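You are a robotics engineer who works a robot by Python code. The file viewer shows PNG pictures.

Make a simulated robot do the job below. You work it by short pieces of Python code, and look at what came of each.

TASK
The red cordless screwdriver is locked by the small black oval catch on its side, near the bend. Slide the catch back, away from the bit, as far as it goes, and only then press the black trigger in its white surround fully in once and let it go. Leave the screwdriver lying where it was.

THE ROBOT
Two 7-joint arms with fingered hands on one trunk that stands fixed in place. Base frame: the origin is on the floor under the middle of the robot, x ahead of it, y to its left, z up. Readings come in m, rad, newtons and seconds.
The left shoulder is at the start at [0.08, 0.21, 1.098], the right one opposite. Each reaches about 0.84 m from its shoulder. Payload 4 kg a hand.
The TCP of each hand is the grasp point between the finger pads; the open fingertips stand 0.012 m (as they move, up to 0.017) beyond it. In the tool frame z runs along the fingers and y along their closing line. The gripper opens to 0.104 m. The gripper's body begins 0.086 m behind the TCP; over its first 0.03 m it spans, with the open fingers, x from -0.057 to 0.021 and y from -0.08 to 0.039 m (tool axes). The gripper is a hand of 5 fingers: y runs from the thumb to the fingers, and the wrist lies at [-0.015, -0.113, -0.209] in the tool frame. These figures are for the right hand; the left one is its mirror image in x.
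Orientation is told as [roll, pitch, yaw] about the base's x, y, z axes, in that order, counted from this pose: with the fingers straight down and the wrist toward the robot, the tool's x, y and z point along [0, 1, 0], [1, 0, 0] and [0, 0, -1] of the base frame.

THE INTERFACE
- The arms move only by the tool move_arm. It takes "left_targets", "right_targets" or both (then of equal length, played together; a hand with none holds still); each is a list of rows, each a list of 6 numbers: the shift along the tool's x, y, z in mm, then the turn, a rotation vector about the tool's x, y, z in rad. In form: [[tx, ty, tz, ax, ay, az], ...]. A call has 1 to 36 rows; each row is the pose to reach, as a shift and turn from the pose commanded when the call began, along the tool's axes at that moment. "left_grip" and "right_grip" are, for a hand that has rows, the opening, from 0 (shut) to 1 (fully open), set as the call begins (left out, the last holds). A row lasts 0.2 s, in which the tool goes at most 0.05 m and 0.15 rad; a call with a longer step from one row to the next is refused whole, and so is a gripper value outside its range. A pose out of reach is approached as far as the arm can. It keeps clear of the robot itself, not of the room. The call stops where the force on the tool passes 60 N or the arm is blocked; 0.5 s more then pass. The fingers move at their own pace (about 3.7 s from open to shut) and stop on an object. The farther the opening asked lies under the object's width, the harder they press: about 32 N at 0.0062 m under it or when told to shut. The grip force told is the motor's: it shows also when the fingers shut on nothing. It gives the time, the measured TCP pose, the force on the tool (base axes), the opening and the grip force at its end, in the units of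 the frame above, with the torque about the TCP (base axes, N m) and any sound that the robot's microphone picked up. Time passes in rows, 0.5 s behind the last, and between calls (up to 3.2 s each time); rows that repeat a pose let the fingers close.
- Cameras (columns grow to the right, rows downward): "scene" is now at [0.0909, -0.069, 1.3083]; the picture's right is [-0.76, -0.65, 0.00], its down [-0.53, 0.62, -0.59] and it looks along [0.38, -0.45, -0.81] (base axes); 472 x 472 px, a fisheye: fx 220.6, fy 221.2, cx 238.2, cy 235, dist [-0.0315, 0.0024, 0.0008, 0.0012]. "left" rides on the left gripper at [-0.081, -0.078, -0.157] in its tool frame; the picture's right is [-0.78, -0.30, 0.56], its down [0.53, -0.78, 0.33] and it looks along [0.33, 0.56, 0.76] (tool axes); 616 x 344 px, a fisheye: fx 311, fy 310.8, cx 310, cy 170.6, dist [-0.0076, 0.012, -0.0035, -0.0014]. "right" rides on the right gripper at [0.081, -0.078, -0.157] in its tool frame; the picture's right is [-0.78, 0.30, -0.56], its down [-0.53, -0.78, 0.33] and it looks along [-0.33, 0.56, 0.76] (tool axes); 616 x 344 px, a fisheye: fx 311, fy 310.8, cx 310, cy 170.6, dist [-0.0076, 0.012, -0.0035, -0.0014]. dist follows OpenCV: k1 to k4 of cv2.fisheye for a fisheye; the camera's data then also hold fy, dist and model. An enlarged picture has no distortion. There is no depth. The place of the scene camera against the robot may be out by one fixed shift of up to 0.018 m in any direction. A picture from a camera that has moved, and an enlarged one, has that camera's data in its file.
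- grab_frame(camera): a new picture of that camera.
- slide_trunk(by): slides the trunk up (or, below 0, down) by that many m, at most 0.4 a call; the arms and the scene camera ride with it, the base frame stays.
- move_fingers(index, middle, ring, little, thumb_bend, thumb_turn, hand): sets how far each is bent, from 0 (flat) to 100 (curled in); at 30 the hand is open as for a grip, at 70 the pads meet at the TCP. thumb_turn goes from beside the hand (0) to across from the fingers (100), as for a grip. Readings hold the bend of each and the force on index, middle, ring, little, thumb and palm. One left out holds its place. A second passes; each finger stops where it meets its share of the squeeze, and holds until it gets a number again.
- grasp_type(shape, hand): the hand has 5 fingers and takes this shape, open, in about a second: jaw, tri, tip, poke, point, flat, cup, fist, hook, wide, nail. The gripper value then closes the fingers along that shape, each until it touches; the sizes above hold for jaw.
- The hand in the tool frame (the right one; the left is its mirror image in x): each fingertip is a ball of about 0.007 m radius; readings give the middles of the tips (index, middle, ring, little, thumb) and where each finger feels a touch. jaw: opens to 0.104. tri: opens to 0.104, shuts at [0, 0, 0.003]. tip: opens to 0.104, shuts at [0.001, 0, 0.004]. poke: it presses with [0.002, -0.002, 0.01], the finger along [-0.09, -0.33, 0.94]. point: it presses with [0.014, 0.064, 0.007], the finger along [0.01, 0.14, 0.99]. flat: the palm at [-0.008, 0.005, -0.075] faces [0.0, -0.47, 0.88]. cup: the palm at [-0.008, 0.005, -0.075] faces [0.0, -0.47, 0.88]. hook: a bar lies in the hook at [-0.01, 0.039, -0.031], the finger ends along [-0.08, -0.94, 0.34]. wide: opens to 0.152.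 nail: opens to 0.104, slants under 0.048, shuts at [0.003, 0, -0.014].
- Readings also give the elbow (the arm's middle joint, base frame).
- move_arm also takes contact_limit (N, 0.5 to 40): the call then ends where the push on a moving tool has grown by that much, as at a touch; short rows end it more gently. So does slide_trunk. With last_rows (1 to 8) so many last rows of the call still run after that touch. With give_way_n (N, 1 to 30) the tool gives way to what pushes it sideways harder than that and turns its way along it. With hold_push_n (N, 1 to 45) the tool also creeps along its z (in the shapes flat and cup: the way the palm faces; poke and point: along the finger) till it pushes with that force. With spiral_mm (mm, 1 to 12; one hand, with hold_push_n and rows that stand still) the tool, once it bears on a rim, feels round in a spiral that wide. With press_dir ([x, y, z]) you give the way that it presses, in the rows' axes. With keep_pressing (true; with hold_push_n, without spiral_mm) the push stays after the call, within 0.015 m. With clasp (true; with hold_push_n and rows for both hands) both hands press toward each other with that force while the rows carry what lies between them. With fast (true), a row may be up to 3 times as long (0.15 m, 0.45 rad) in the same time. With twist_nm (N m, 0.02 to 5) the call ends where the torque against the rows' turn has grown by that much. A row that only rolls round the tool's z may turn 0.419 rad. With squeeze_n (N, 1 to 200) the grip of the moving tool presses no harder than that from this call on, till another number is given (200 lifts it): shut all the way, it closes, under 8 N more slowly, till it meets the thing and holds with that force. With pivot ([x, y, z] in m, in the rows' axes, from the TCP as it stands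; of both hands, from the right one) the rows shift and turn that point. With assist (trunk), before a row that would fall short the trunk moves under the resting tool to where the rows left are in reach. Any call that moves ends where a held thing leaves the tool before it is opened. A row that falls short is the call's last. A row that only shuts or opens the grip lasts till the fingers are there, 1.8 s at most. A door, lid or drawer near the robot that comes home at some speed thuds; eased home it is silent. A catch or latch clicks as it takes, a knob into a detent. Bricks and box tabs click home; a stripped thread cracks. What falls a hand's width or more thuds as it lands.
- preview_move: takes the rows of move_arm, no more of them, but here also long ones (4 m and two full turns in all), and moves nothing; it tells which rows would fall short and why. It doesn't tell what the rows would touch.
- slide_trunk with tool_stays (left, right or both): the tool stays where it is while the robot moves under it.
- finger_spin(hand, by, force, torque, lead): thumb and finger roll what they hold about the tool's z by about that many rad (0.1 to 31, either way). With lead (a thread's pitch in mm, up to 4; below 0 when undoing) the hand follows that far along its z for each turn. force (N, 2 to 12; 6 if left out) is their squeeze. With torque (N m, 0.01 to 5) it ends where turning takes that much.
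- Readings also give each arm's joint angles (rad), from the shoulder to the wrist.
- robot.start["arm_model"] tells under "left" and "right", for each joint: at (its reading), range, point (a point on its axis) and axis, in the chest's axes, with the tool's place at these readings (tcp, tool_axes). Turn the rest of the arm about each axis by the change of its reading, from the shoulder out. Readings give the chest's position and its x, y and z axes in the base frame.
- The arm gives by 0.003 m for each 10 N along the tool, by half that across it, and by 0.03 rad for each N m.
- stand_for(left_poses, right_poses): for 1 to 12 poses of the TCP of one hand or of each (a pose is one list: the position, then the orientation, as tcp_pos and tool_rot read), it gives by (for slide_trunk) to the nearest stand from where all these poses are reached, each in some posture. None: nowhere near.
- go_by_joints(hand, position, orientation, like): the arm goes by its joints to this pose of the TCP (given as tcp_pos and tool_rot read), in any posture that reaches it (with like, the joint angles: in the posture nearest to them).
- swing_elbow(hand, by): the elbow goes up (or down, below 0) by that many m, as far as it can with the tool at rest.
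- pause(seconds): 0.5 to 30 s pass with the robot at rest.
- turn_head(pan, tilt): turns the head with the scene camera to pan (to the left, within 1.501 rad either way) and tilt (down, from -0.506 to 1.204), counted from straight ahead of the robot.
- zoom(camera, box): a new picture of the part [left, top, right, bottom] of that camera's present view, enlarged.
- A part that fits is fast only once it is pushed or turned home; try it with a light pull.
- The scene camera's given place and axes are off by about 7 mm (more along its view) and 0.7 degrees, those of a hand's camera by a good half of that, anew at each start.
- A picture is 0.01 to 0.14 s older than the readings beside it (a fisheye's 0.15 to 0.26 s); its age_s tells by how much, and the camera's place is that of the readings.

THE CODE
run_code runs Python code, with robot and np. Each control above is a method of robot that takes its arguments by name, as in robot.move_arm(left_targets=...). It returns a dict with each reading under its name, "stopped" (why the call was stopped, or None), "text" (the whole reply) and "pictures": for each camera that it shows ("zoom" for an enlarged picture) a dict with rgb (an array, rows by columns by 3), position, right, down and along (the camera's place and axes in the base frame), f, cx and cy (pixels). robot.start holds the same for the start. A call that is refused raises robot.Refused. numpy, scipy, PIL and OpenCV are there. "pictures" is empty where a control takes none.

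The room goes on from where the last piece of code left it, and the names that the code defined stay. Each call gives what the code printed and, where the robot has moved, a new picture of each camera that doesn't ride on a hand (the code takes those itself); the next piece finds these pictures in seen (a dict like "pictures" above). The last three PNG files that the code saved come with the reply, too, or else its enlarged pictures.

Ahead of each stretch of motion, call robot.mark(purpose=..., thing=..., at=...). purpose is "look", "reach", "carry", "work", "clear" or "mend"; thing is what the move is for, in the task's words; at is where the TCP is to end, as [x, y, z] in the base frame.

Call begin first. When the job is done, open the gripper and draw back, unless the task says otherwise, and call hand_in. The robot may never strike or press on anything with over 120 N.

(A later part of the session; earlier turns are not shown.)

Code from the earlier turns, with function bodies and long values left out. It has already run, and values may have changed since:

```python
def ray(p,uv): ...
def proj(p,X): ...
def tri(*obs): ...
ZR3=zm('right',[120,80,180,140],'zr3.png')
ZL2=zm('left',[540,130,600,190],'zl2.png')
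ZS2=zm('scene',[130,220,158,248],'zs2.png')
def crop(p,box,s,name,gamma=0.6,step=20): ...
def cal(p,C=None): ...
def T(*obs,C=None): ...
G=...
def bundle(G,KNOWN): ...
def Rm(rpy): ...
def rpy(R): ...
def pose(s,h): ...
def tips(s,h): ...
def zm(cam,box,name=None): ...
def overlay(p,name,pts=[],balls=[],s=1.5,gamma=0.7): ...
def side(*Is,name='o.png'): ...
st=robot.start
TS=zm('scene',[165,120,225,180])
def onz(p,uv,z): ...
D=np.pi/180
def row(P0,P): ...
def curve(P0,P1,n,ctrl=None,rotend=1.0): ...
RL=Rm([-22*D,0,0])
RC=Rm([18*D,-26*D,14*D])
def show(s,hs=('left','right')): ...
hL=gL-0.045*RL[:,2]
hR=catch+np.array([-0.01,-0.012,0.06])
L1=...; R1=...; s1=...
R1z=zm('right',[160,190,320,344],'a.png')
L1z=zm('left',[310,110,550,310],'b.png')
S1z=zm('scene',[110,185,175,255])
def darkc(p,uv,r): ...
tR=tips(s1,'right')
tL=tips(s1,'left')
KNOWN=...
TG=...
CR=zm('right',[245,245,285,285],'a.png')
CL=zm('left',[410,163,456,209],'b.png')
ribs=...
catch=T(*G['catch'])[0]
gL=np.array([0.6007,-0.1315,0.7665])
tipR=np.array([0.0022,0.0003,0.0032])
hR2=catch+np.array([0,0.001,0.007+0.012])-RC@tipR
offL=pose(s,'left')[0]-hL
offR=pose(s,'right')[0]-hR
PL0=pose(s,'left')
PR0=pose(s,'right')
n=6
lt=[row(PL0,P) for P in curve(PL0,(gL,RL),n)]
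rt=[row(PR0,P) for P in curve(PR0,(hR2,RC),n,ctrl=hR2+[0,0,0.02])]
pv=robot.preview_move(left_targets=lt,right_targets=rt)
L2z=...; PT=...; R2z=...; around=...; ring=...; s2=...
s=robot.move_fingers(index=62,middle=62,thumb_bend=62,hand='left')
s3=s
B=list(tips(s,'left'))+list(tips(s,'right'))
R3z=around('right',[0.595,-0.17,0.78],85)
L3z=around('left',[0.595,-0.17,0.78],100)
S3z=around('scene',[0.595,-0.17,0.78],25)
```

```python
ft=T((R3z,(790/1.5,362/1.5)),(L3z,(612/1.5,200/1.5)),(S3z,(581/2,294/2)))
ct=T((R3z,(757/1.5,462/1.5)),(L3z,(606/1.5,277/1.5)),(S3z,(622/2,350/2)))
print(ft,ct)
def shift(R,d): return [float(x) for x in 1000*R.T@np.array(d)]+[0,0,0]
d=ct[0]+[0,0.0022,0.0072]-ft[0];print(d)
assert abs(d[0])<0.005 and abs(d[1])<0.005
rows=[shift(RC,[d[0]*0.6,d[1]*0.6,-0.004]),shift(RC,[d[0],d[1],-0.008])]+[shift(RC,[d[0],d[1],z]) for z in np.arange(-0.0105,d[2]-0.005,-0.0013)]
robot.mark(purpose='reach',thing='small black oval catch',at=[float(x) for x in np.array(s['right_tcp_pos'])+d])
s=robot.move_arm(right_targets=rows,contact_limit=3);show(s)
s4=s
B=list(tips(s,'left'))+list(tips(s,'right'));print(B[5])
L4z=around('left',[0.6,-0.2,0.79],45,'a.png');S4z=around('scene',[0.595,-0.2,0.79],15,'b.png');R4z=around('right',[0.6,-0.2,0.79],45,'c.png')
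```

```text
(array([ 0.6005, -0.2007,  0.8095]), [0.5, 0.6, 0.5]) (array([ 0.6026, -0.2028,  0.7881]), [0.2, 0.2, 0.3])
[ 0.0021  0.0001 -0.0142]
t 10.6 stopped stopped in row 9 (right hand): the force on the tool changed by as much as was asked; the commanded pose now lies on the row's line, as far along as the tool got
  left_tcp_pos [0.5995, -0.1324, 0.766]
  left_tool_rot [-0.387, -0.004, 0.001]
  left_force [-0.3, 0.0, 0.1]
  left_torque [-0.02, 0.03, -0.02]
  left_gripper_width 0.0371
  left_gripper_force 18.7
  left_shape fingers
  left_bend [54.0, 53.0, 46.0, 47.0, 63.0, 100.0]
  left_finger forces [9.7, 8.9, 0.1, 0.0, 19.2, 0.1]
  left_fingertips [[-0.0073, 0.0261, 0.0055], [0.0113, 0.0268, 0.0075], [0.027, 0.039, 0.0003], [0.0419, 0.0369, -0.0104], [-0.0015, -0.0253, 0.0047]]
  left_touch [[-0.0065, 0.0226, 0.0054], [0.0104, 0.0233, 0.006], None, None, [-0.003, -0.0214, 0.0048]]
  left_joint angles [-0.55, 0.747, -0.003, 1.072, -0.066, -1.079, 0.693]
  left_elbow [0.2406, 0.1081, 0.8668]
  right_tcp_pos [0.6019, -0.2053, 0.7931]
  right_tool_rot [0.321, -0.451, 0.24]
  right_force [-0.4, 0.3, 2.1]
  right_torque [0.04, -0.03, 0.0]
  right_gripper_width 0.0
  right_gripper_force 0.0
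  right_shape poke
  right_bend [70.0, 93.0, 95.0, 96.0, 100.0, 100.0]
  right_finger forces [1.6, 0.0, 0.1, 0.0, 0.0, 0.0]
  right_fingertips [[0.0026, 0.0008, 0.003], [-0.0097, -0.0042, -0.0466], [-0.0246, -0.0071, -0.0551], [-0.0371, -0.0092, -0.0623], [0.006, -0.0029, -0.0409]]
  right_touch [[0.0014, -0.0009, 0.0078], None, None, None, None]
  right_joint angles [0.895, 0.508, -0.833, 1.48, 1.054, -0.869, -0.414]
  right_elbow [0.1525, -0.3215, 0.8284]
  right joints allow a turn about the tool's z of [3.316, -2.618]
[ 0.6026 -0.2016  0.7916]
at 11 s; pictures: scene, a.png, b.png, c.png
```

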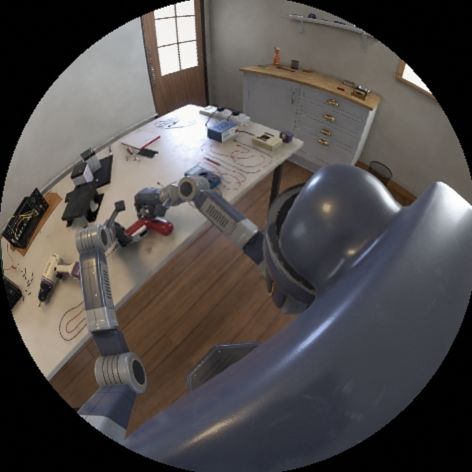

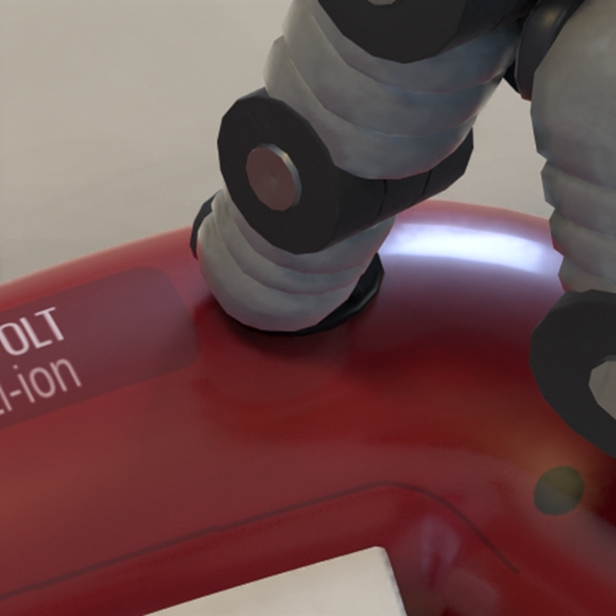

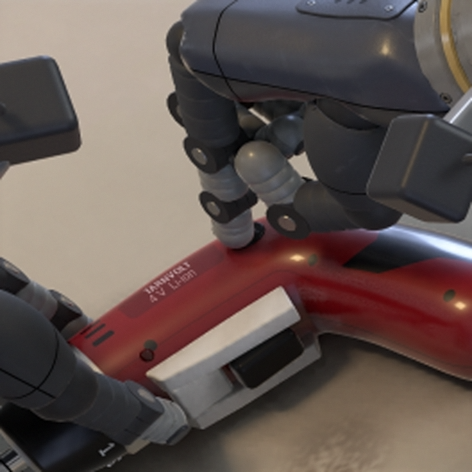

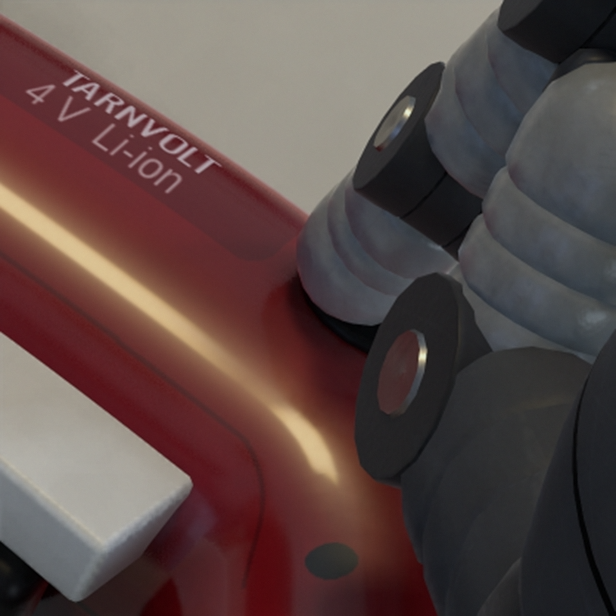

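```python
pd=[float(x) for x in RC.T@np.array([0,0,-1.])]
ys=[0,0,0]+list(np.linspace(-0.001,-0.008,8))+[-0.008]*2
rows=[shift(RC,[0,y,0]) for y in ys]
robot.mark(purpose='work',thing='small black oval catch (slide back, away from the bit)',at=[float(x) for x in np.array(s['right_tcp_pos'])+[0,-0.008,0]])
s=robot.move_arm(right_targets=rows,hold_push_n=7,press_dir=pd,keep_pressing=True);print(s['text'])
s5=s
B=list(tips(s,'left'))+list(tips(s,'right'));print(B[5])
L5z=around('left',[0.6,-0.2,0.79],45,'a.png');S5z=around('scene',[0.595,-0.2,0.79],15,'b.png');R5z=around('right',[0.6,-0.2,0.79],45,'c.png')
```

```text
time_s: 13.7
left_tcp_pos: [0.5994, -0.1324, 0.7661]
left_tool_rot: [-0.387, -0.004, 0.001]
left_force: [-0.7, -1.0, -0.5]
left_mean force: [-0.27, -1.1, -0.51]
left_torque: [-0.05, 0.04, -0.05]
left_gripper_width: 0.0371
left_gripper_force: 18.6
left_shape: fingers
left_bend: [54.0, 53.0, 46.0, 47.0, 64.0, 100.0]
left_finger forces: [9.6, 9.0, 0.0, 0.1, 19.2, 0.0]
left_fingertips: [[-0.0073, 0.0261, 0.0055], [0.0113, 0.0268, 0.0075], [0.027, 0.039, 0.0003], [0.0419, 0.0369, -0.0104], [-0.0015, -0.0253, 0.0047]]
left_touch: [[-0.0071, 0.0224, 0.0052], [0.0111, 0.0225, 0.0061], -, -, [-0.0021, -0.0205, 0.005]]
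left_joint angles: [-0.55, 0.747, -0.003, 1.068, -0.066, -1.077, 0.693]
left_elbow: [0.2406, 0.1081, 0.8668]
right_tcp_pos: [0.6024, -0.2104, 0.7938]
right_tool_rot: [0.324, -0.454, 0.241]
right_force: [-1.2, 3.3, 7.0]
right_mean force: [-0.32, 3.75, 6.84]
right_still pressing with: 7
right_torque: [0.03, 0.01, 0.03]
right_gripper_width: 0.0
right_gripper_force: 0.1
right_shape: poke
right_bend: [70.0, 93.0, 95.0, 96.0, 100.0, 100.0]
right_finger forces: [6.9, 0.0, 0.0, 0.0, 0.0, 0.1]
right_fingertips: [[0.0024, 0.002, 0.0036], [-0.0097, -0.0042, -0.0466], [-0.0246, -0.0071, -0.0551], [-0.0371, -0.0092, -0.0623], [0.006, -0.0029, -0.0409]]
right_touch: [[0.0013, -0.0004, 0.0059], -, -, -, -]
right_joint angles: [0.904, 0.508, -0.824, 1.464, 1.082, -0.871, -0.449]
right_elbow: [0.1489, -0.3248, 0.8288]
right joints allow a turn about the tool's z of: [3.491, -2.443]
trunk travel left (down, up): [-0.473, 0.367]
chest position: [0.0034, -0.0014, 1.0978]
chest axes: [[1.0, 0.0, -0.0018], [0.0, 1.0, 0.0005], [0.0018, -0.0005, 1.0]]
head pan, tilt: [-0.867, 0.942]
heard: click
[ 0.6045 -0.2064  0.7923]
at 14 s; pictures: scene, a.png, b.png, c.png
```

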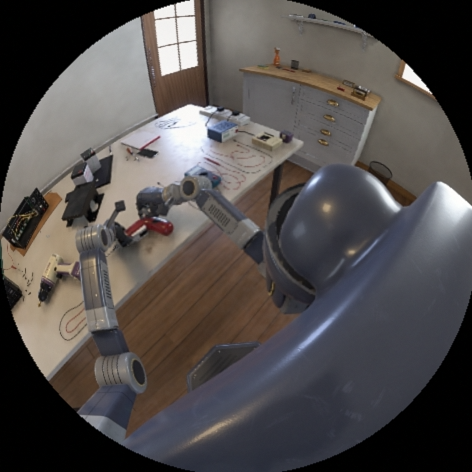

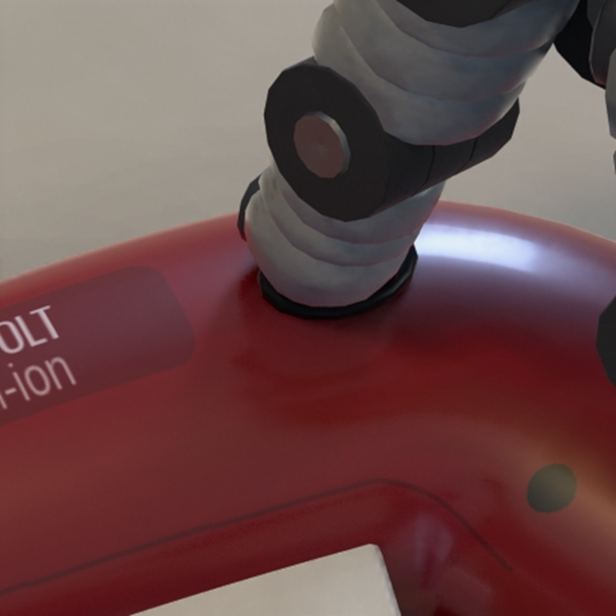

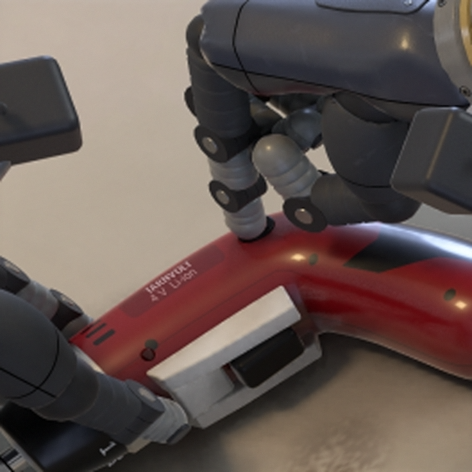

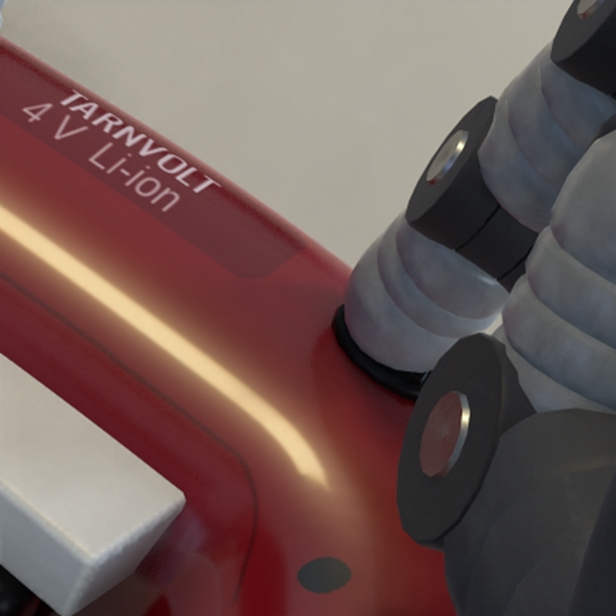

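```python
ys=[0,0,-0.001,-0.002,-0.003,-0.004,-0.004,-0.004]
rows=[shift(RC,[-0.001*min(1,(i+1)/4),y,0]) for i,y in enumerate(ys)]
robot.mark(purpose='work',thing='small black oval catch (slide back as far as it goes)',at=[float(x) for x in np.array(s['right_tcp_pos'])+[0,-0.004,0]])
s=robot.move_arm(right_targets=rows,hold_push_n=11,press_dir=pd,keep_pressing=True);print(s['text'])
s6=s
B=list(tips(s,'left'))+list(tips(s,'right'));print(B[5])
L6z=around('left',[0.6,-0.2,0.79],45,'a.png');S6z=around('scene',[0.595,-0.2,0.79],15,'b.png');R6z=around('right',[0.6,-0.2,0.79],45,'c.png')
```

```text
time_s: 15.8
left_tcp_pos: [0.5992, -0.1325, 0.7662]
left_tool_rot: [-0.387, -0.004, 0.001]
left_force: [-0.6, -2.6, 0.5]
left_mean force: [-0.24, -2.25, -0.04]
left_torque: [-0.02, 0.07, -0.04]
left_gripper_width: 0.0371
left_gripper_force: 18.9
left_shape: fingers
left_bend: [54.0, 53.0, 46.0, 47.0, 64.0, 100.0]
left_finger forces: [9.4, 8.8, 0.1, 0.0, 19.6, 0.0]
left_fingertips: [[-0.0073, 0.0261, 0.0055], [0.0113, 0.0268, 0.0075], [0.027, 0.039, 0.0003], [0.0419, 0.0369, -0.0104], [-0.0025, -0.025, 0.0044]]
left_touch: [[-0.0068, 0.0212, 0.0058], [0.0114, 0.0232, 0.007], -, -, [-0.0012, -0.0211, 0.0054]]
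left_joint angles: [-0.552, 0.749, -0.003, 1.066, -0.066, -1.077, 0.693]
left_elbow: [0.2406, 0.1081, 0.8668]
right_tcp_pos: [0.6022, -0.2133, 0.7924]
right_tool_rot: [0.324, -0.46, 0.24]
right_force: [1.6, 5.9, 10.6]
right_mean force: [0.66, 5.66, 10.28]
right_still pressing with: 11
right_torque: [0.12, 0.0, 0.0]
right_gripper_width: 0.0
right_gripper_force: 0.0
right_shape: poke
right_bend: [71.0, 93.0, 95.0, 96.0, 100.0, 100.0]
right_finger forces: [11.9, 0.0, 0.1, 0.0, 0.0, 0.0]
right_fingertips: [[0.0021, 0.0018, 0.0034], [-0.0097, -0.0042, -0.0466], [-0.0246, -0.0071, -0.0551], [-0.0371, -0.0092, -0.0623], [0.006, -0.0029, -0.0409]]
right_touch: [[0.0013, 0.0017, 0.0079], -, -, -, -]
right_joint angles: [0.911, 0.508, -0.82, 1.459, 1.096, -0.873, -0.466]
right_elbow: [0.1489, -0.3248, 0.8288]
right joints allow a turn about the tool's z of: [3.491, -2.443]
trunk travel left (down, up): [-0.473, 0.367]
chest position: [0.0017, 0.0009, 1.0977]
chest axes: [[1.0, 0.0, -0.0015], [0.0, 1.0, 0.0002], [0.0015, -0.0002, 1.0]]
head pan, tilt: [-0.867, 0.942]
[ 0.6041 -0.2097  0.7909]
at 16 s; pictures: scene, a.png, b.png, c.png
```

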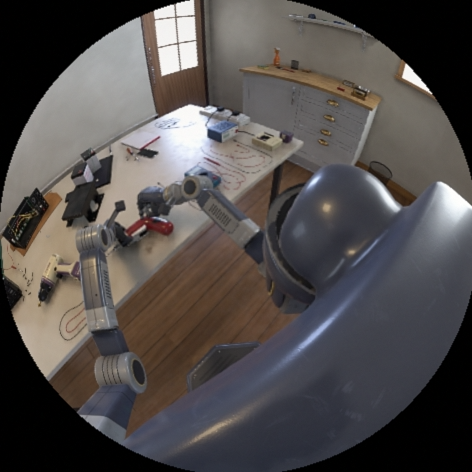

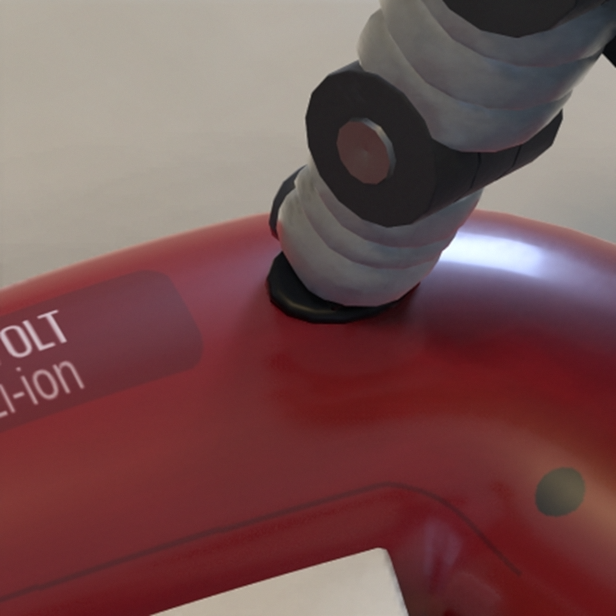

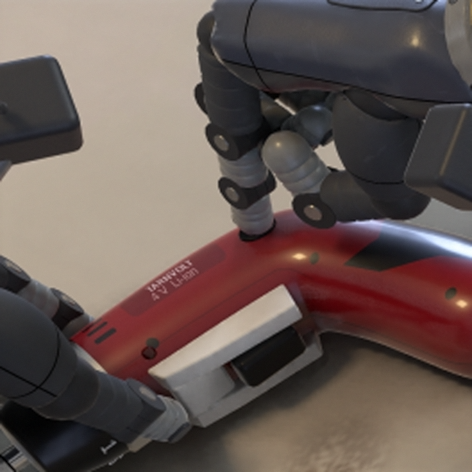

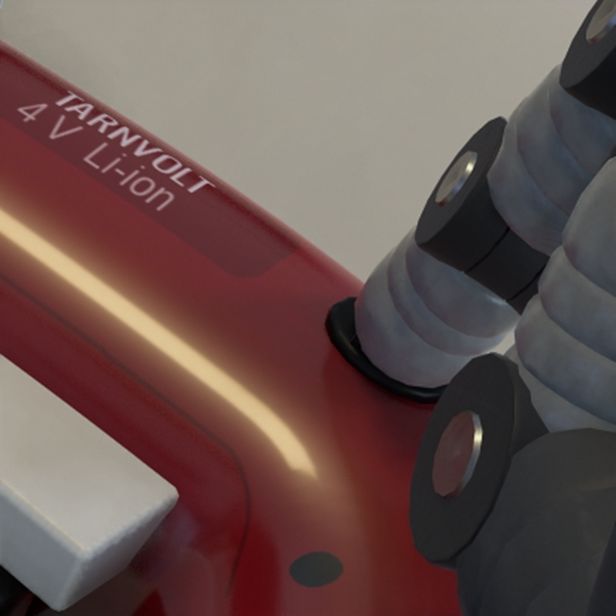

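```python
RT=Rm([15*D,-28*D,8*D])
hT=np.array([0.553,-0.181,0.818])
PR0=pose(s,'right')
path=[(PR0[0]+[0,0,0.005],PR0[1]),(PR0[0]+[0,0,0.013],PR0[1])]
path+=curve(path[-1],(hT,RT),6,ctrl=PR0[0]+[-0.003,0,0.035])
rt=[row(PR0,P) for P in path]
print('cam',hT+RT@[0.081,-0.078,-0.157],pose(s,'left')[0]+RL@[-0.081,-0.078,-0.157])
pv=robot.preview_move(right_targets=rt);print(pv['text'])
if pv['text'].startswith('every row'):
    robot.mark(purpose='reach',thing='black trigger in its white surround',at=[0.553,-0.179,0.769])
    s=robot.move_arm(right_targets=rt);print(s['stopped'],s.get('heard'))
    s=robot.move_fingers(index=20,middle=20,ring=20,little=20,thumb_bend=73,thumb_turn=100,hand='right');print(s['text'])
    s7=s
    B=list(tips(s,'left'))+list(tips(s,'right'));print(np.array(B[5:]))
    R7z=around('right',[0.58,-0.18,0.79],100,'a.png');L7z=around('left',[0.57,-0.19,0.80],130,'b.png');S7z=around('scene',[0.58,-0.18,0.8],28,'c.png')
```

```text
cam [ 0.3993 -0.1646  0.9338] [ 0.5212 -0.1488  0.9421]
every row is in reach
right fingertips at the last pose, as now bent (base frame): [[0.556, -0.181, 0.809], [0.533, -0.208, 0.848], [0.531, -0.226, 0.85], [0.53, -0.24, 0.852], [0.532, -0.192, 0.847]]
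None None
time_s: 19.6
left_tcp_pos: [0.5998, -0.1327, 0.7659]
left_tool_rot: [-0.387, -0.004, 0.001]
left_force: [-0.4, 1.1, 0.8]
left_mean force: [-0.43, 0.22, 1.73]
left_torque: [-0.02, 0.03, -0.06]
left_gripper_width: 0.0371
left_gripper_force: 18.8
left_shape: fingers
left_bend: [54.0, 53.0, 46.0, 47.0, 64.0, 100.0]
left_finger forces: [9.5, 8.8, 0.0, 0.0, 19.5, 0.0]
left_fingertips: [[-0.0073, 0.0261, 0.0055], [0.0113, 0.0268, 0.0075], [0.027, 0.039, 0.0003], [0.0419, 0.0369, -0.0104], [-0.0014, -0.0265, 0.005]]
left_touch: [[-0.0074, 0.0215, 0.0065], [0.0104, 0.0226, 0.0058], -, -, [-0.0025, -0.021, 0.0057]]
left_joint angles: [-0.55, 0.747, -0.003, 1.068, -0.068, -1.077, 0.693]
left_elbow: [0.2406, 0.1081, 0.8668]
right_tcp_pos: [0.5528, -0.1837, 0.813]
right_tool_rot: [0.252, -0.477, 0.149]
right_force: [-0.7, -0.1, -0.6]
right_mean force: [0.08, -0.07, -0.09]
right_torque: [0.0, -0.01, 0.01]
right_gripper_width: 0.025
right_gripper_force: 0.0
right_shape: fingers
right_bend: [39.0, 72.0, 75.0, 78.0, 78.0, 100.0]
right_finger forces: [0.0, 0.0, 0.1, 0.0, 0.1, 0.0]
right_fingertips: [[0.006, 0.0432, 0.0068], [-0.0101, 0.0188, -0.0155], [-0.0277, 0.0118, -0.0231], [-0.0408, 0.0048, -0.0335], [0.0035, 0.005, -0.0049]]
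right_joint angles: [0.967, 0.248, -0.853, 1.812, 0.688, -0.916, -0.246]
right_elbow: [0.1048, -0.2698, 0.8039]
trunk travel left (down, up): [-0.473, 0.367]
chest position: [0.0018, -0.0002, 1.0979]
chest axes: [[1.0, 0.0, -0.0022], [0.0, 1.0, 0.0009], [0.0022, -0.0009, 1.0]]
head pan, tilt: [-0.867, 0.942]
[[ 0.5919 -0.1702  0.8283]
 [ 0.5657 -0.1956  0.8327]
 [ 0.561  -0.2154  0.8322]
 [ 0.554  -0.2319  0.835 ]
 [ 0.5543 -0.1813  0.8203]]
at 20 s; pictures: scene, a.png, b.png, c.png
```

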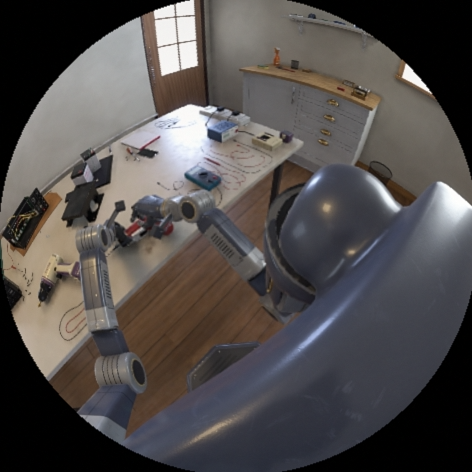

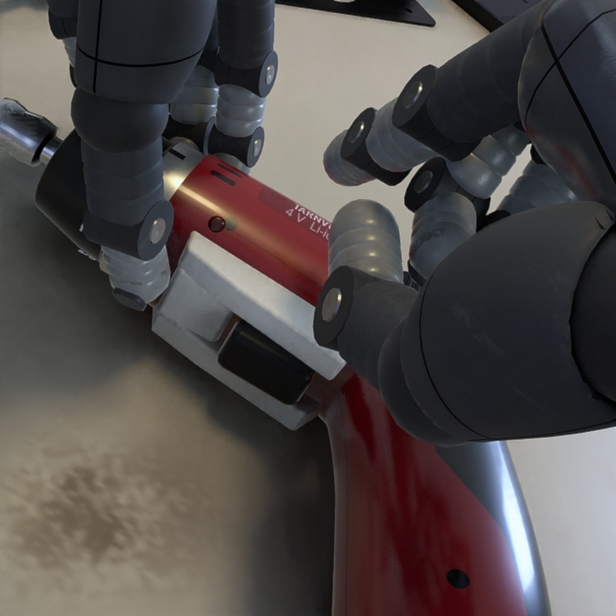

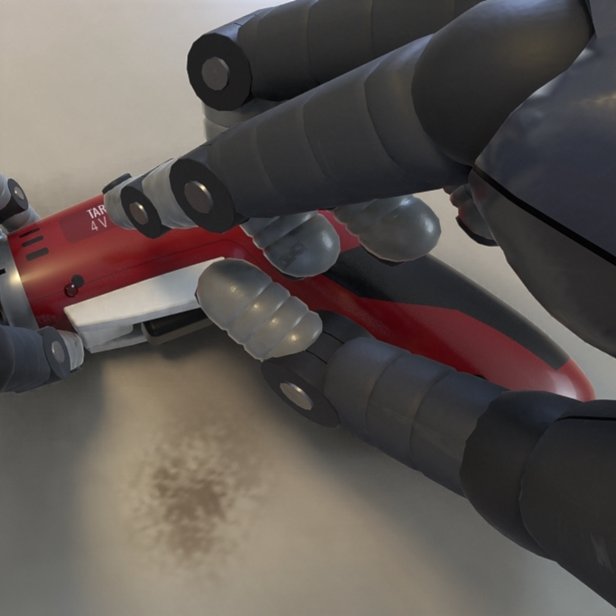

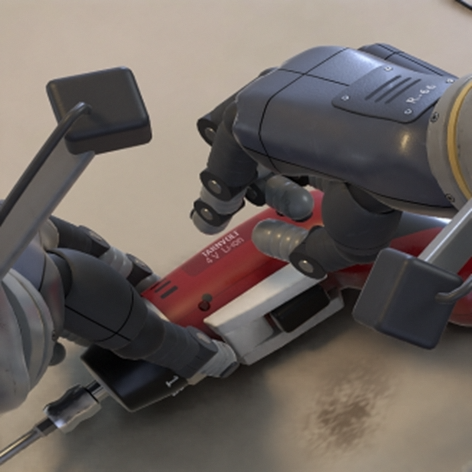

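```python
g=robot.grab_frame(camera='right');print(g['text'][:1500]);print(list(g.keys()))
R8z=around('right',[0.58,-0.18,0.79],100,'a.png');L8z=around('left',[0.57,-0.19,0.80],130,'b.png');S8z=around('scene',[0.58,-0.18,0.8],20,'c.png')
```

```text
taken
['stopped', 'text', 'taken', 'pictures']
at 20 s; pictures: a.png, b.png, c.png
```

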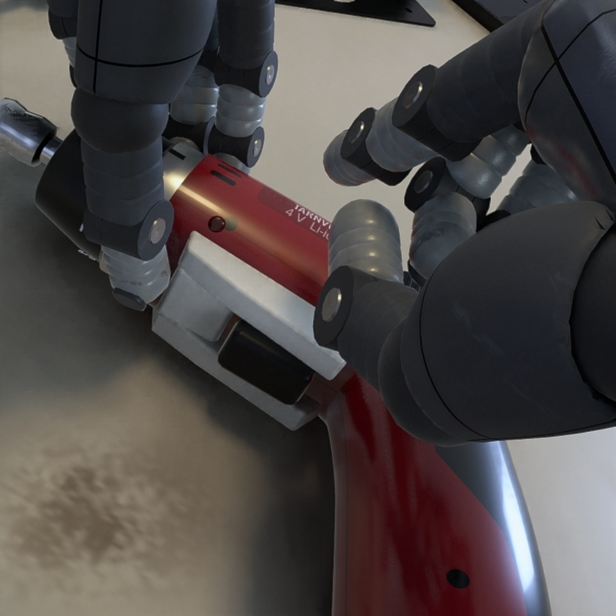

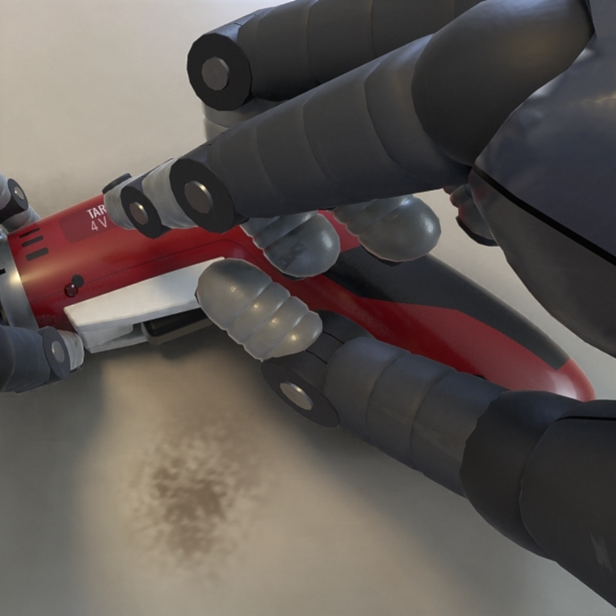

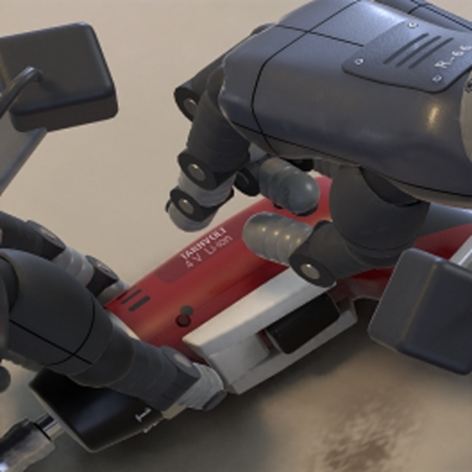

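```python
p7,Rr=pose(s7,'right')
ip=T((R8z,(331,304)),(L8z,(295,395)),(S8z,(311,271)));tp=T((R8z,(365,230)),(L8z,(232,293)),(S8z,(265,234)))
mcp=T((R8z,(435,380)),(L8z,(540,470)),(S8z,(372,245)))
for n_,x in(('ip',ip),('tip',tp),('mcp',mcp)): print(n_,x,Rr.T@(x[0]-p7))
for ss,a,b in((s2,R2z,L2z),(s3,R3z,L3z)):
    uv=((125/1.5,384/1.5),(268/1.5,795/1.5)) if ss is s2 else ((205/1.5,350/1.5),(247/1.5,693/1.5))
    x=T((a,uv[0]),(b,uv[1]));pl,Rl=pose(ss,'left');print('left ip',x,Rl.T@(x[0]-pl),ss['left_fingertips'][4])
# trigger now
print('w1',T((R3z,(634/1.5,584/1.5)),(L3z,(657/1.5,454/1.5)),(S3z,(684/2,440/2))))
print('w2',T((R3z,(566/1.5,637/1.5)),(L3z,(686/1.5,537/1.5)),(S3z,(707/2,476/2))))
print('w2low',T((R3z,(555/1.5,668/1.5)),(L3z,(681/1.5,559/1.5)),(S3z,(720/2,501/2))))
print('w6',T((R3z,(506/1.5,763/1.5)),(L3z,(652/1.5,612/1.5)),(S3z,(757/2,565/2))))
print('w3',T((R3z,(316/1.5,346/1.5)),(L3z,(258/1.5,581/1.5)),(S3z,(444/2,596/2))))
print('w3 now',T((R8z,(193,231)),(L8z,(63,309)),(S8z,(183,337))))
print('tr',T((R3z,(508/1.5,672/1.5)),(L3z,(644/1.5,597/1.5)),(S3z,(706/2,527/2))))
print('tf',T((R3z,(362/1.5,573/1.5)),(L3z,(478/1.5,650/1.5)),(S3z,(612/2,591/2))))
```

```text
ip (array([ 0.5319, -0.1815,  0.8251]), [0.6, 0.3, 0.4]) [ 0.0101 -0.0126 -0.0181]
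tip (array([ 0.5542, -0.1806,  0.8289]), [0.3, 0.1, 0.3]) [ 0.0061  0.009  -0.0122]
mcp (array([ 0.5102, -0.1999,  0.8413]), [0.9, 2.0, 2.0]) [ 0.002  -0.0266 -0.0465]
left ip (array([ 0.5551, -0.1353,  0.7903]), [0.2, 0.2]) [-0.0104 -0.0448 -0.0225] [-0.0003, -0.0394, 0.0027]
left ip (array([ 0.5671, -0.1367,  0.7882]), [0.3, 0.3]) [-0.0123 -0.0325 -0.0193] [-0.0015, -0.0253, 0.0047]
w1 (array([ 0.5792, -0.1982,  0.7806]), [0.4, 0.3, 0.5])
w2 (array([ 0.5675, -0.1954,  0.7805]), [0.7, 0.7, 0.5])
w2low (array([ 0.5676, -0.1955,  0.7727]), [0.7, 0.7, 0.9])
w6 (array([ 0.5685, -0.1952,  0.7482]), [0.6, 0.4, 0.6])
w3 (array([ 0.5827, -0.1427,  0.7808]), [0.4, 0.4, 0.4])
w3 now (array([ 0.5832, -0.1433,  0.7806]), [0.5, 0.1, 0.3])
tr (array([ 0.5658, -0.19  ,  0.7697]), [0.3, 0.2, 0.3])
tf (array([ 0.5667, -0.167 ,  0.7696]), [0.6, 0.3, 0.3])
at 20 s; pictures: none, as the robot has not moved
```

```python
s=robot.pause(seconds=1.8);show(s,('right',))
s9=s
B=list(tips(s,'left'))+list(tips(s,'right'));print(np.array(B[5:]))
R9z=around('right',[0.58,-0.18,0.79],80,'a.png');L9z=around('left',[0.58,-0.19,0.80],100,'b.png');S9z=around('scene',[0.58,-0.18,0.8],20,'c.png')
```

```text
t 21.4 stopped None
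  right_tcp_pos [0.5528, -0.1836, 0.813]
  right_tool_rot [0.252, -0.477, 0.149]
  right_force [-1.0, 0.4, -0.1]
  right_mean force [0.07, -0.05, -0.02]
  right_torque [-0.02, -0.02, 0.01]
  right_gripper_width 0.0586
  right_gripper_force 0.2
  right_shape fingers
  right_bend [21.0, 25.0, 33.0, 48.0, 74.0, 100.0]
  right_finger forces [0.1, 0.0, 0.1, 0.1, 0.0, 0.1]
  right_fingertips [[0.0087, 0.0708, -0.0027], [-0.011, 0.0684, 0.0011], [-0.028, 0.0555, -0.0033], [-0.0436, 0.0405, -0.019], [0.0015, -0.0017, 0.0009]]
  right_joint angles [0.967, 0.248, -0.853, 1.812, 0.688, -0.915, -0.246]
  right_elbow [0.1048, -0.2698, 0.8039]
[[ 0.6117 -0.1669  0.8498]
 [ 0.6162 -0.1846  0.841 ]
 [ 0.6074 -0.2037  0.8351]
 [ 0.5919 -0.2252  0.8383]
 [ 0.5513 -0.1821  0.8118]]
at 21 s; pictures: scene, a.png, b.png, c.png
```

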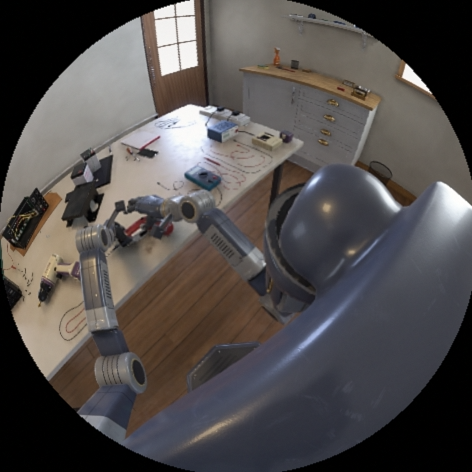

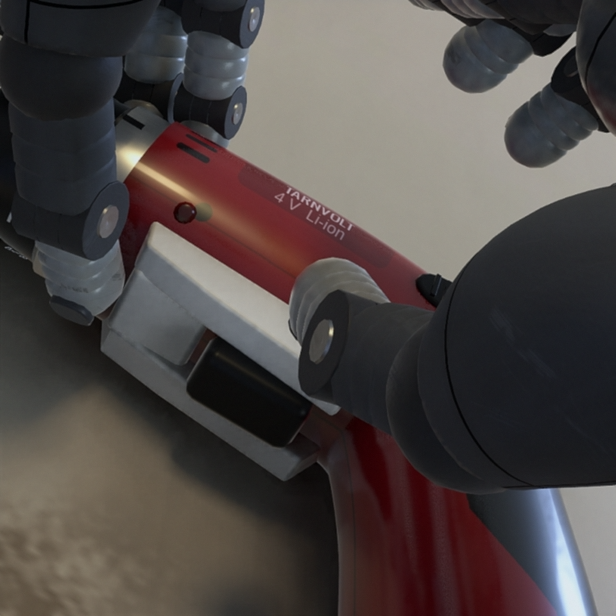

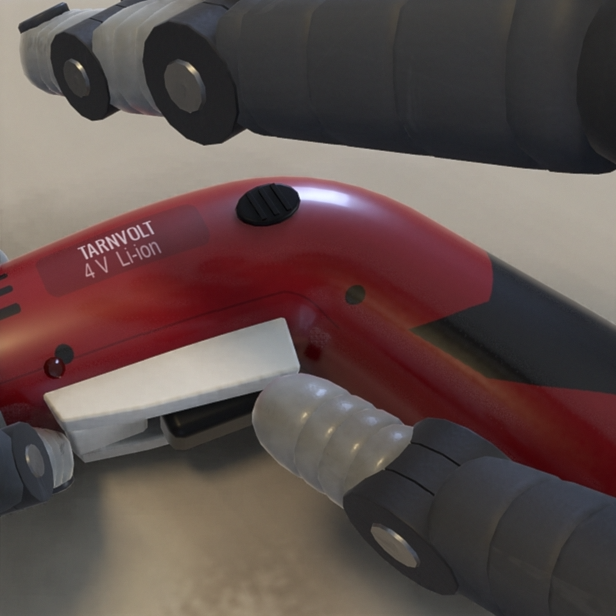

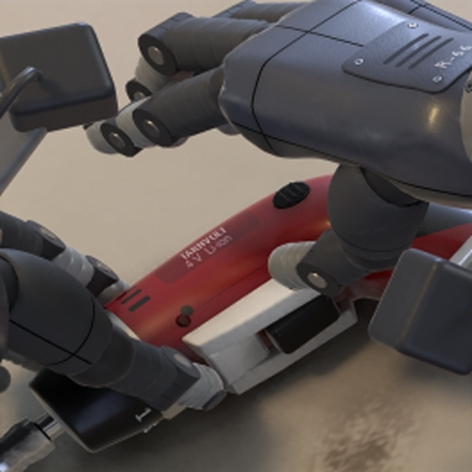

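```python
print('catch now',T((L9z,(268,204)),(S9z,(291,195))),'scr1',onz(L9z,(355,295),0.7842))
tp=T((R9z,(333,302)),(L9z,(300,418)),(S9z,(290,265)));ip=T((R9z,(321,341)),(L9z,(394,545)),(S9z,(317,281)))
p9,R9=pose(s9,'right');print(tp,ip,R9.T@(tp[0]-p9),R9.T@(ip[0]-p9))
q=cal(L9z);print('thumb radius',47/q['f']*((tp[0]-q['position'])@q['along']))
th=np.array([0.0015,-0.0022,0.0008])
RT=Rm([14*D,-30*D,6*D])
pre=np.array([0.5515,-0.1785,0.7642])-RT@th
print(pre,'ring',pre+RT@[-0.028,0.07,-0.006])
PR0=(p9,R9)
rt=[row(PR0,P) for P in curve(PR0,(pre,RT),11,ctrl=(p9+pre)/2+[-0.004,0,0])]
pv=robot.preview_move(right_targets=rt);print(pv['text'])
```

```text
catch now (array([ 0.604 , -0.2075,  0.787 ]), [0.3, 0.3]) scr1 [ 0.5778 -0.2134  0.7842]
(array([ 0.5521, -0.1818,  0.8113]), [0.4, 0.5, 0.3]) (array([ 0.53  , -0.1814,  0.8213]), [0.3, 0.4, 0.1]) [ 0.0015 -0.0011  0.0017] [ 0.0097 -0.016  -0.0157]
thumb radius 0.007712634416045853
[ 0.5534 -0.18    0.7657] ring [ 0.6171 -0.202   0.7998]
every row is in reach
right fingertips at the last pose, as now bent (base frame): [[0.612, -0.168, 0.804], [0.615, -0.185, 0.795], [0.607, -0.203, 0.789], [0.59, -0.224, 0.79], [0.552, -0.179, 0.763]]
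at 21 s; pictures: scene
```

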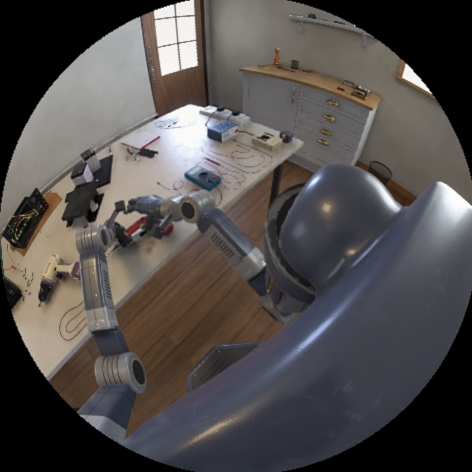

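```python
robot.mark(purpose='reach',thing='black trigger in its white surround',at=[float(x) for x in pre])
s=robot.move_arm(right_targets=rt,contact_limit=3);print(s['text'])
s10=s
B=list(tips(s,'left'))+list(tips(s,'right'));print(np.array(B[5:]))
R10z=around('right',[0.57,-0.175,0.77],60,'a.png');L10z=around('left',[0.57,-0.18,0.77],65,'b.png');S10z=around('scene',[0.57,-0.18,0.77],14,'c.png')
```

```text
time_s: 23.9
left_tcp_pos: [0.5998, -0.1326, 0.7659]
left_tool_rot: [-0.387, -0.004, 0.001]
left_force: [0.5, -0.3, 2.1]
left_torque: [0.01, -0.01, -0.05]
left_gripper_width: 0.0371
left_gripper_force: 18.8
left_shape: fingers
left_bend: [54.0, 53.0, 46.0, 47.0, 64.0, 100.0]
left_finger forces: [9.5, 8.8, 0.0, 0.0, 19.5, 0.1]
left_fingertips: [[-0.0073, 0.0261, 0.0055], [0.0113, 0.0268, 0.0075], [0.027, 0.039, 0.0003], [0.0419, 0.0369, -0.0104], [-0.0014, -0.0265, 0.005]]
left_touch: [[-0.0066, 0.022, 0.0056], [0.0103, 0.0229, 0.0062], -, -, [-0.0018, -0.0206, 0.0049]]
left_joint angles: [-0.55, 0.747, -0.003, 1.068, -0.068, -1.075, 0.693]
left_elbow: [0.2406, 0.1081, 0.8668]
right_tcp_pos: [0.5537, -0.1782, 0.7658]
right_tool_rot: [0.249, -0.522, 0.099]
right_force: [-0.5, -0.9, 0.5]
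right_torque: [-0.01, 0.01, 0.0]
right_gripper_width: 0.0586
right_gripper_force: 0.1
right_shape: fingers
right_bend: [21.0, 20.0, 20.0, 20.0, 73.0, 100.0]
right_finger forces: [0.0, 0.1, 0.0, 0.0, 0.0, 0.0]
right_fingertips: [[0.0087, 0.0708, -0.0027], [-0.0111, 0.077, 0.0011], [-0.0291, 0.0737, -0.005], [-0.0478, 0.0639, -0.0244], [0.0015, -0.0017, 0.0009]]
right_joint angles: [0.993, 0.087, -0.853, 1.728, 0.702, -0.731, -0.442]
right_elbow: [0.0736, -0.2266, 0.7971]
right joints allow a turn about the tool's z of: [2.793, -3.491]
trunk travel left (down, up): [-0.473, 0.367]
chest position: [0.0017, -0.0001, 1.0979]
chest axes: [[1.0, 0.0, -0.0021], [0.0, 1.0, 0.0008], [0.0021, -0.0008, 1.0]]
head pan, tilt: [-0.867, 0.942]
[[ 0.6116 -0.1646  0.8052]
 [ 0.623  -0.1819  0.8009]
 [ 0.6213 -0.2011  0.8005]
 [ 0.6081 -0.2254  0.8079]
 [ 0.5523 -0.1767  0.7645]]
at 24 s; pictures: scene, a.png, b.png, c.png
```

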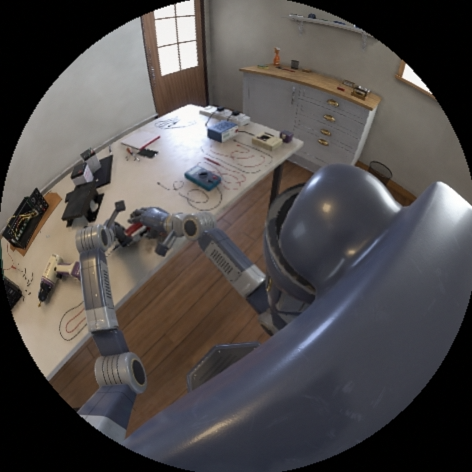

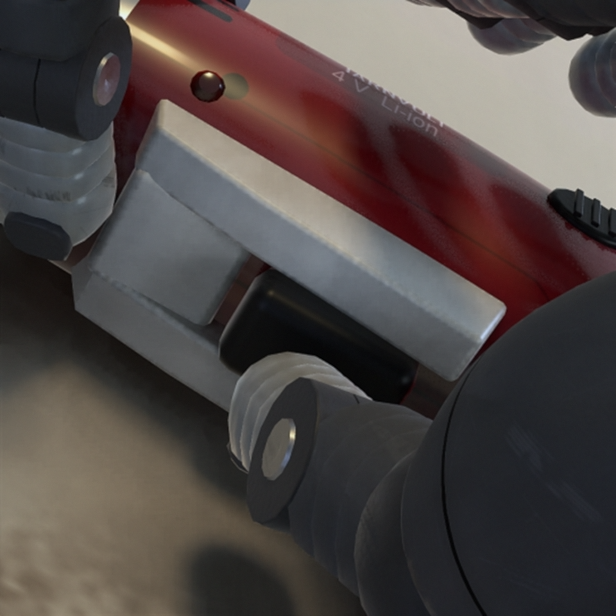

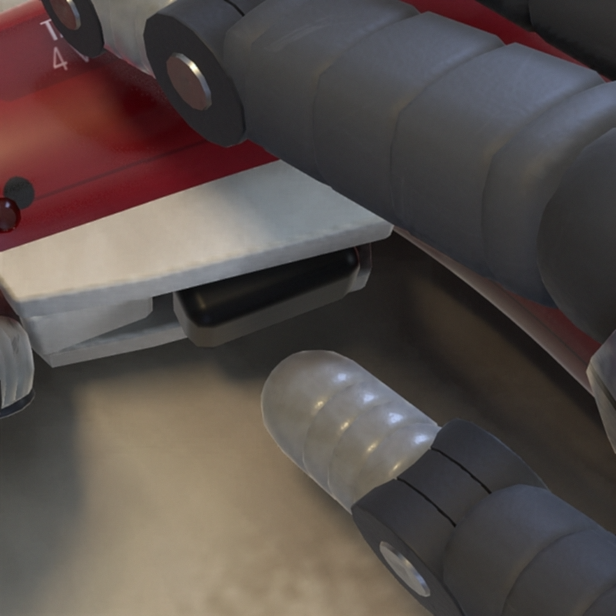

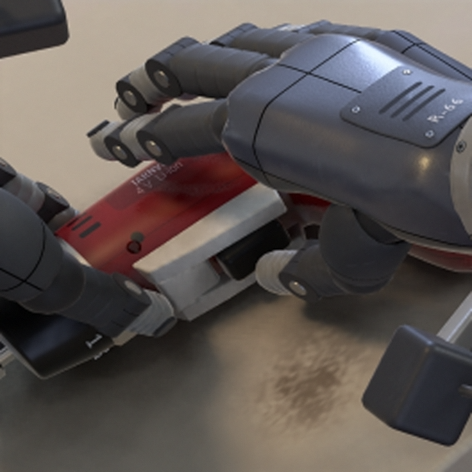

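```python
tp=T((R10z,(294,416)),(L10z,(314,402)));print('thumb',tp)
for k,a,b in (('w2low',(453,381),(388,237)),('w2',(478,344),(393,225)),('w5',(76,310),(52,366)),('w4',(157,136),(17,304)),('tf',(262,285),(200,325)),('bf',(218,353),(199,346))):
    print(k,T((R10z,a),(L10z,b)))
overlay(R10z,'a.png',[np.array([0.5662,y,z]) for y in np.linspace(-0.166,-0.191,14) for z in (0.758,0.7642,0.7705)],[tp[0]],s=1.5,gamma=0.5)
```

```text
thumb (array([ 0.5542, -0.1785,  0.7634]), [0.2, 0.2])
w2low (array([ 0.5696, -0.1968,  0.7696]), [0.1, 0.1])
w2 (array([ 0.5688, -0.1963,  0.777 ]), [0.1, 0.1])
w5 (array([ 0.5762, -0.147 ,  0.7456]), [0.0, 0.0])
w4 (array([ 0.5772, -0.1457,  0.7766]), [0.1, 0.1])
tf (array([ 0.5674, -0.1679,  0.7699]), [0.2, 0.2])
bf (array([ 0.5682, -0.1678,  0.7565]), [0.5, 0.5])
at 24 s; pictures: a.png
```

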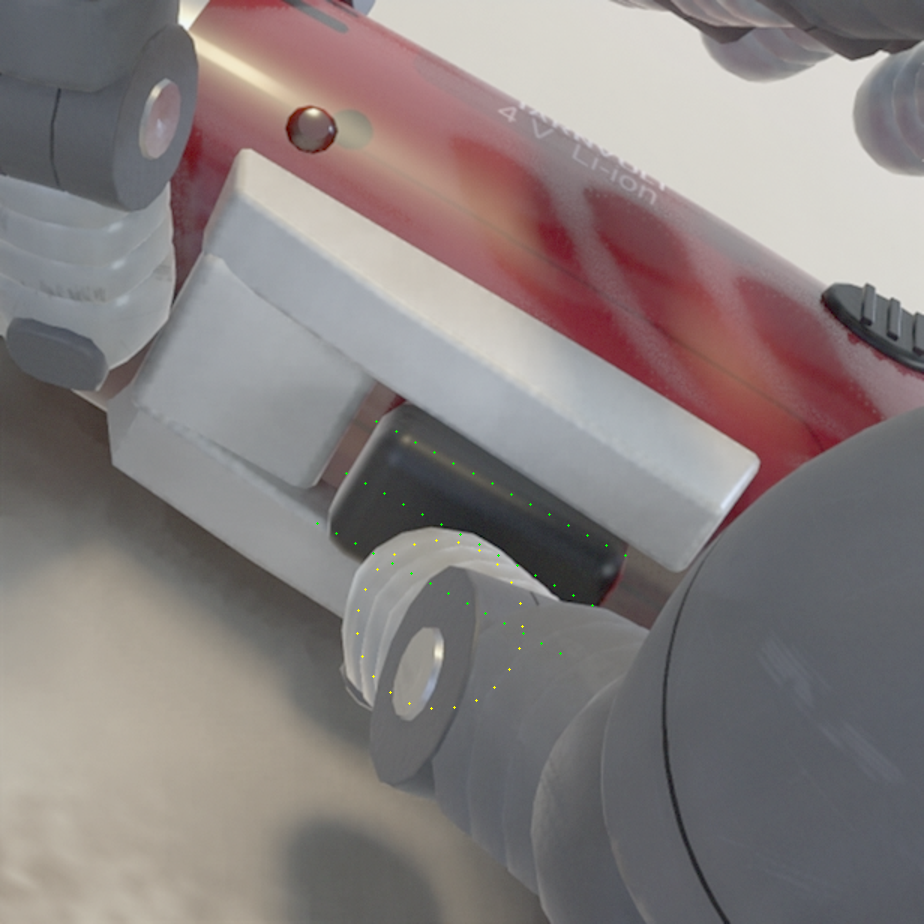

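```python
xs=[0.002,0.004,0.006,0.0075,0.009,0.0105,0.012,0.013,0.013,0.013]
rows=[shift(RT,[x,-0.0005*min(1,x/0.004),-0.0014*min(1,x/0.004)]) for x in xs]
robot.mark(purpose='work',thing='black trigger in its white surround (press fully in)',at=[float(x) for x in np.array(s['right_tcp_pos'])+[0.013,-0.0005,-0.0014]])
s=robot.move_arm(right_targets=rows,contact_limit=15);print(s['text'])
s11=s
B=list(tips(s,'left'))+list(tips(s,'right'));print(np.array(B[5:]))
R11z=around('right',[0.57,-0.175,0.77],60,'a.png');L11z=around('left',[0.57,-0.18,0.77],65,'b.png');S11z=around('scene',[0.57,-0.18,0.77],14,'c.png')
```

```text
time_s: 26.4
left_tcp_pos: [0.6018, -0.1317, 0.7678]
left_tool_rot: [-0.388, -0.006, 0.006]
left_force: [1.6, 0.2, 0.3]
left_mean force: [1.75, 0.56, 1.0]
left_torque: [-0.02, -0.03, 0.06]
left_gripper_width: 0.0371
left_gripper_force: 19.8
left_shape: fingers
left_bend: [53.0, 53.0, 46.0, 47.0, 64.0, 99.0]
left_finger forces: [11.1, 9.4, 0.0, 0.0, 18.8, 0.0]
left_fingertips: [[-0.0063, 0.0268, 0.0065], [0.0124, 0.0284, 0.007], [0.027, 0.039, 0.0003], [0.0419, 0.0369, -0.0104], [-0.0037, -0.0245, 0.0049]]
left_touch: [[-0.0072, 0.0229, 0.0049], [0.0113, 0.0227, 0.006], -, -, [-0.0028, -0.0206, 0.0049]]
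left_joint angles: [-0.552, 0.747, -0.003, 1.068, -0.073, -1.073, 0.7]
left_elbow: [0.2406, 0.1081, 0.8668]
right_tcp_pos: [0.5661, -0.1805, 0.7633]
right_tool_rot: [0.25, -0.522, 0.099]
right_force: [-4.2, -0.6, 0.6]
right_mean force: [-2.86, -0.31, 0.06]
right_torque: [-0.02, 0.03, 0.03]
right_gripper_width: 0.0584
right_gripper_force: 1.6
right_shape: fingers
right_bend: [21.0, 20.0, 20.0, 20.0, 72.0, 100.0]
right_finger forces: [0.0, 0.1, 0.0, 0.0, 3.7, 0.0]
right_fingertips: [[0.0087, 0.0708, -0.0027], [-0.0111, 0.077, 0.0011], [-0.0291, 0.0737, -0.005], [-0.0478, 0.0639, -0.0244], [0.0001, -0.0023, 0.0011]]
right_touch: [-, -, -, -, [-0.0018, 0.0029, 0.0039]]
right_joint angles: [0.96, 0.145, -0.859, 1.682, 0.703, -0.702, -0.398]
right_elbow: [0.086, -0.2412, 0.7998]
right joints allow a turn about the tool's z of: [2.967, -3.491]
trunk travel left (down, up): [-0.473, 0.367]
chest position: [0.0017, -0.0001, 1.0979]
chest axes: [[1.0, 0.0, -0.002], [0.0, 1.0, 0.0008], [0.002, -0.0008, 1.0]]
head pan, tilt: [-0.867, 0.942]
[[ 0.624  -0.1669  0.8027]
 [ 0.6354 -0.1841  0.7984]
 [ 0.6337 -0.2034  0.798 ]
 [ 0.6205 -0.2277  0.8054]
 [ 0.5646 -0.1803  0.7613]]
at 26 s; pictures: scene, a.png, b.png, c.png
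```

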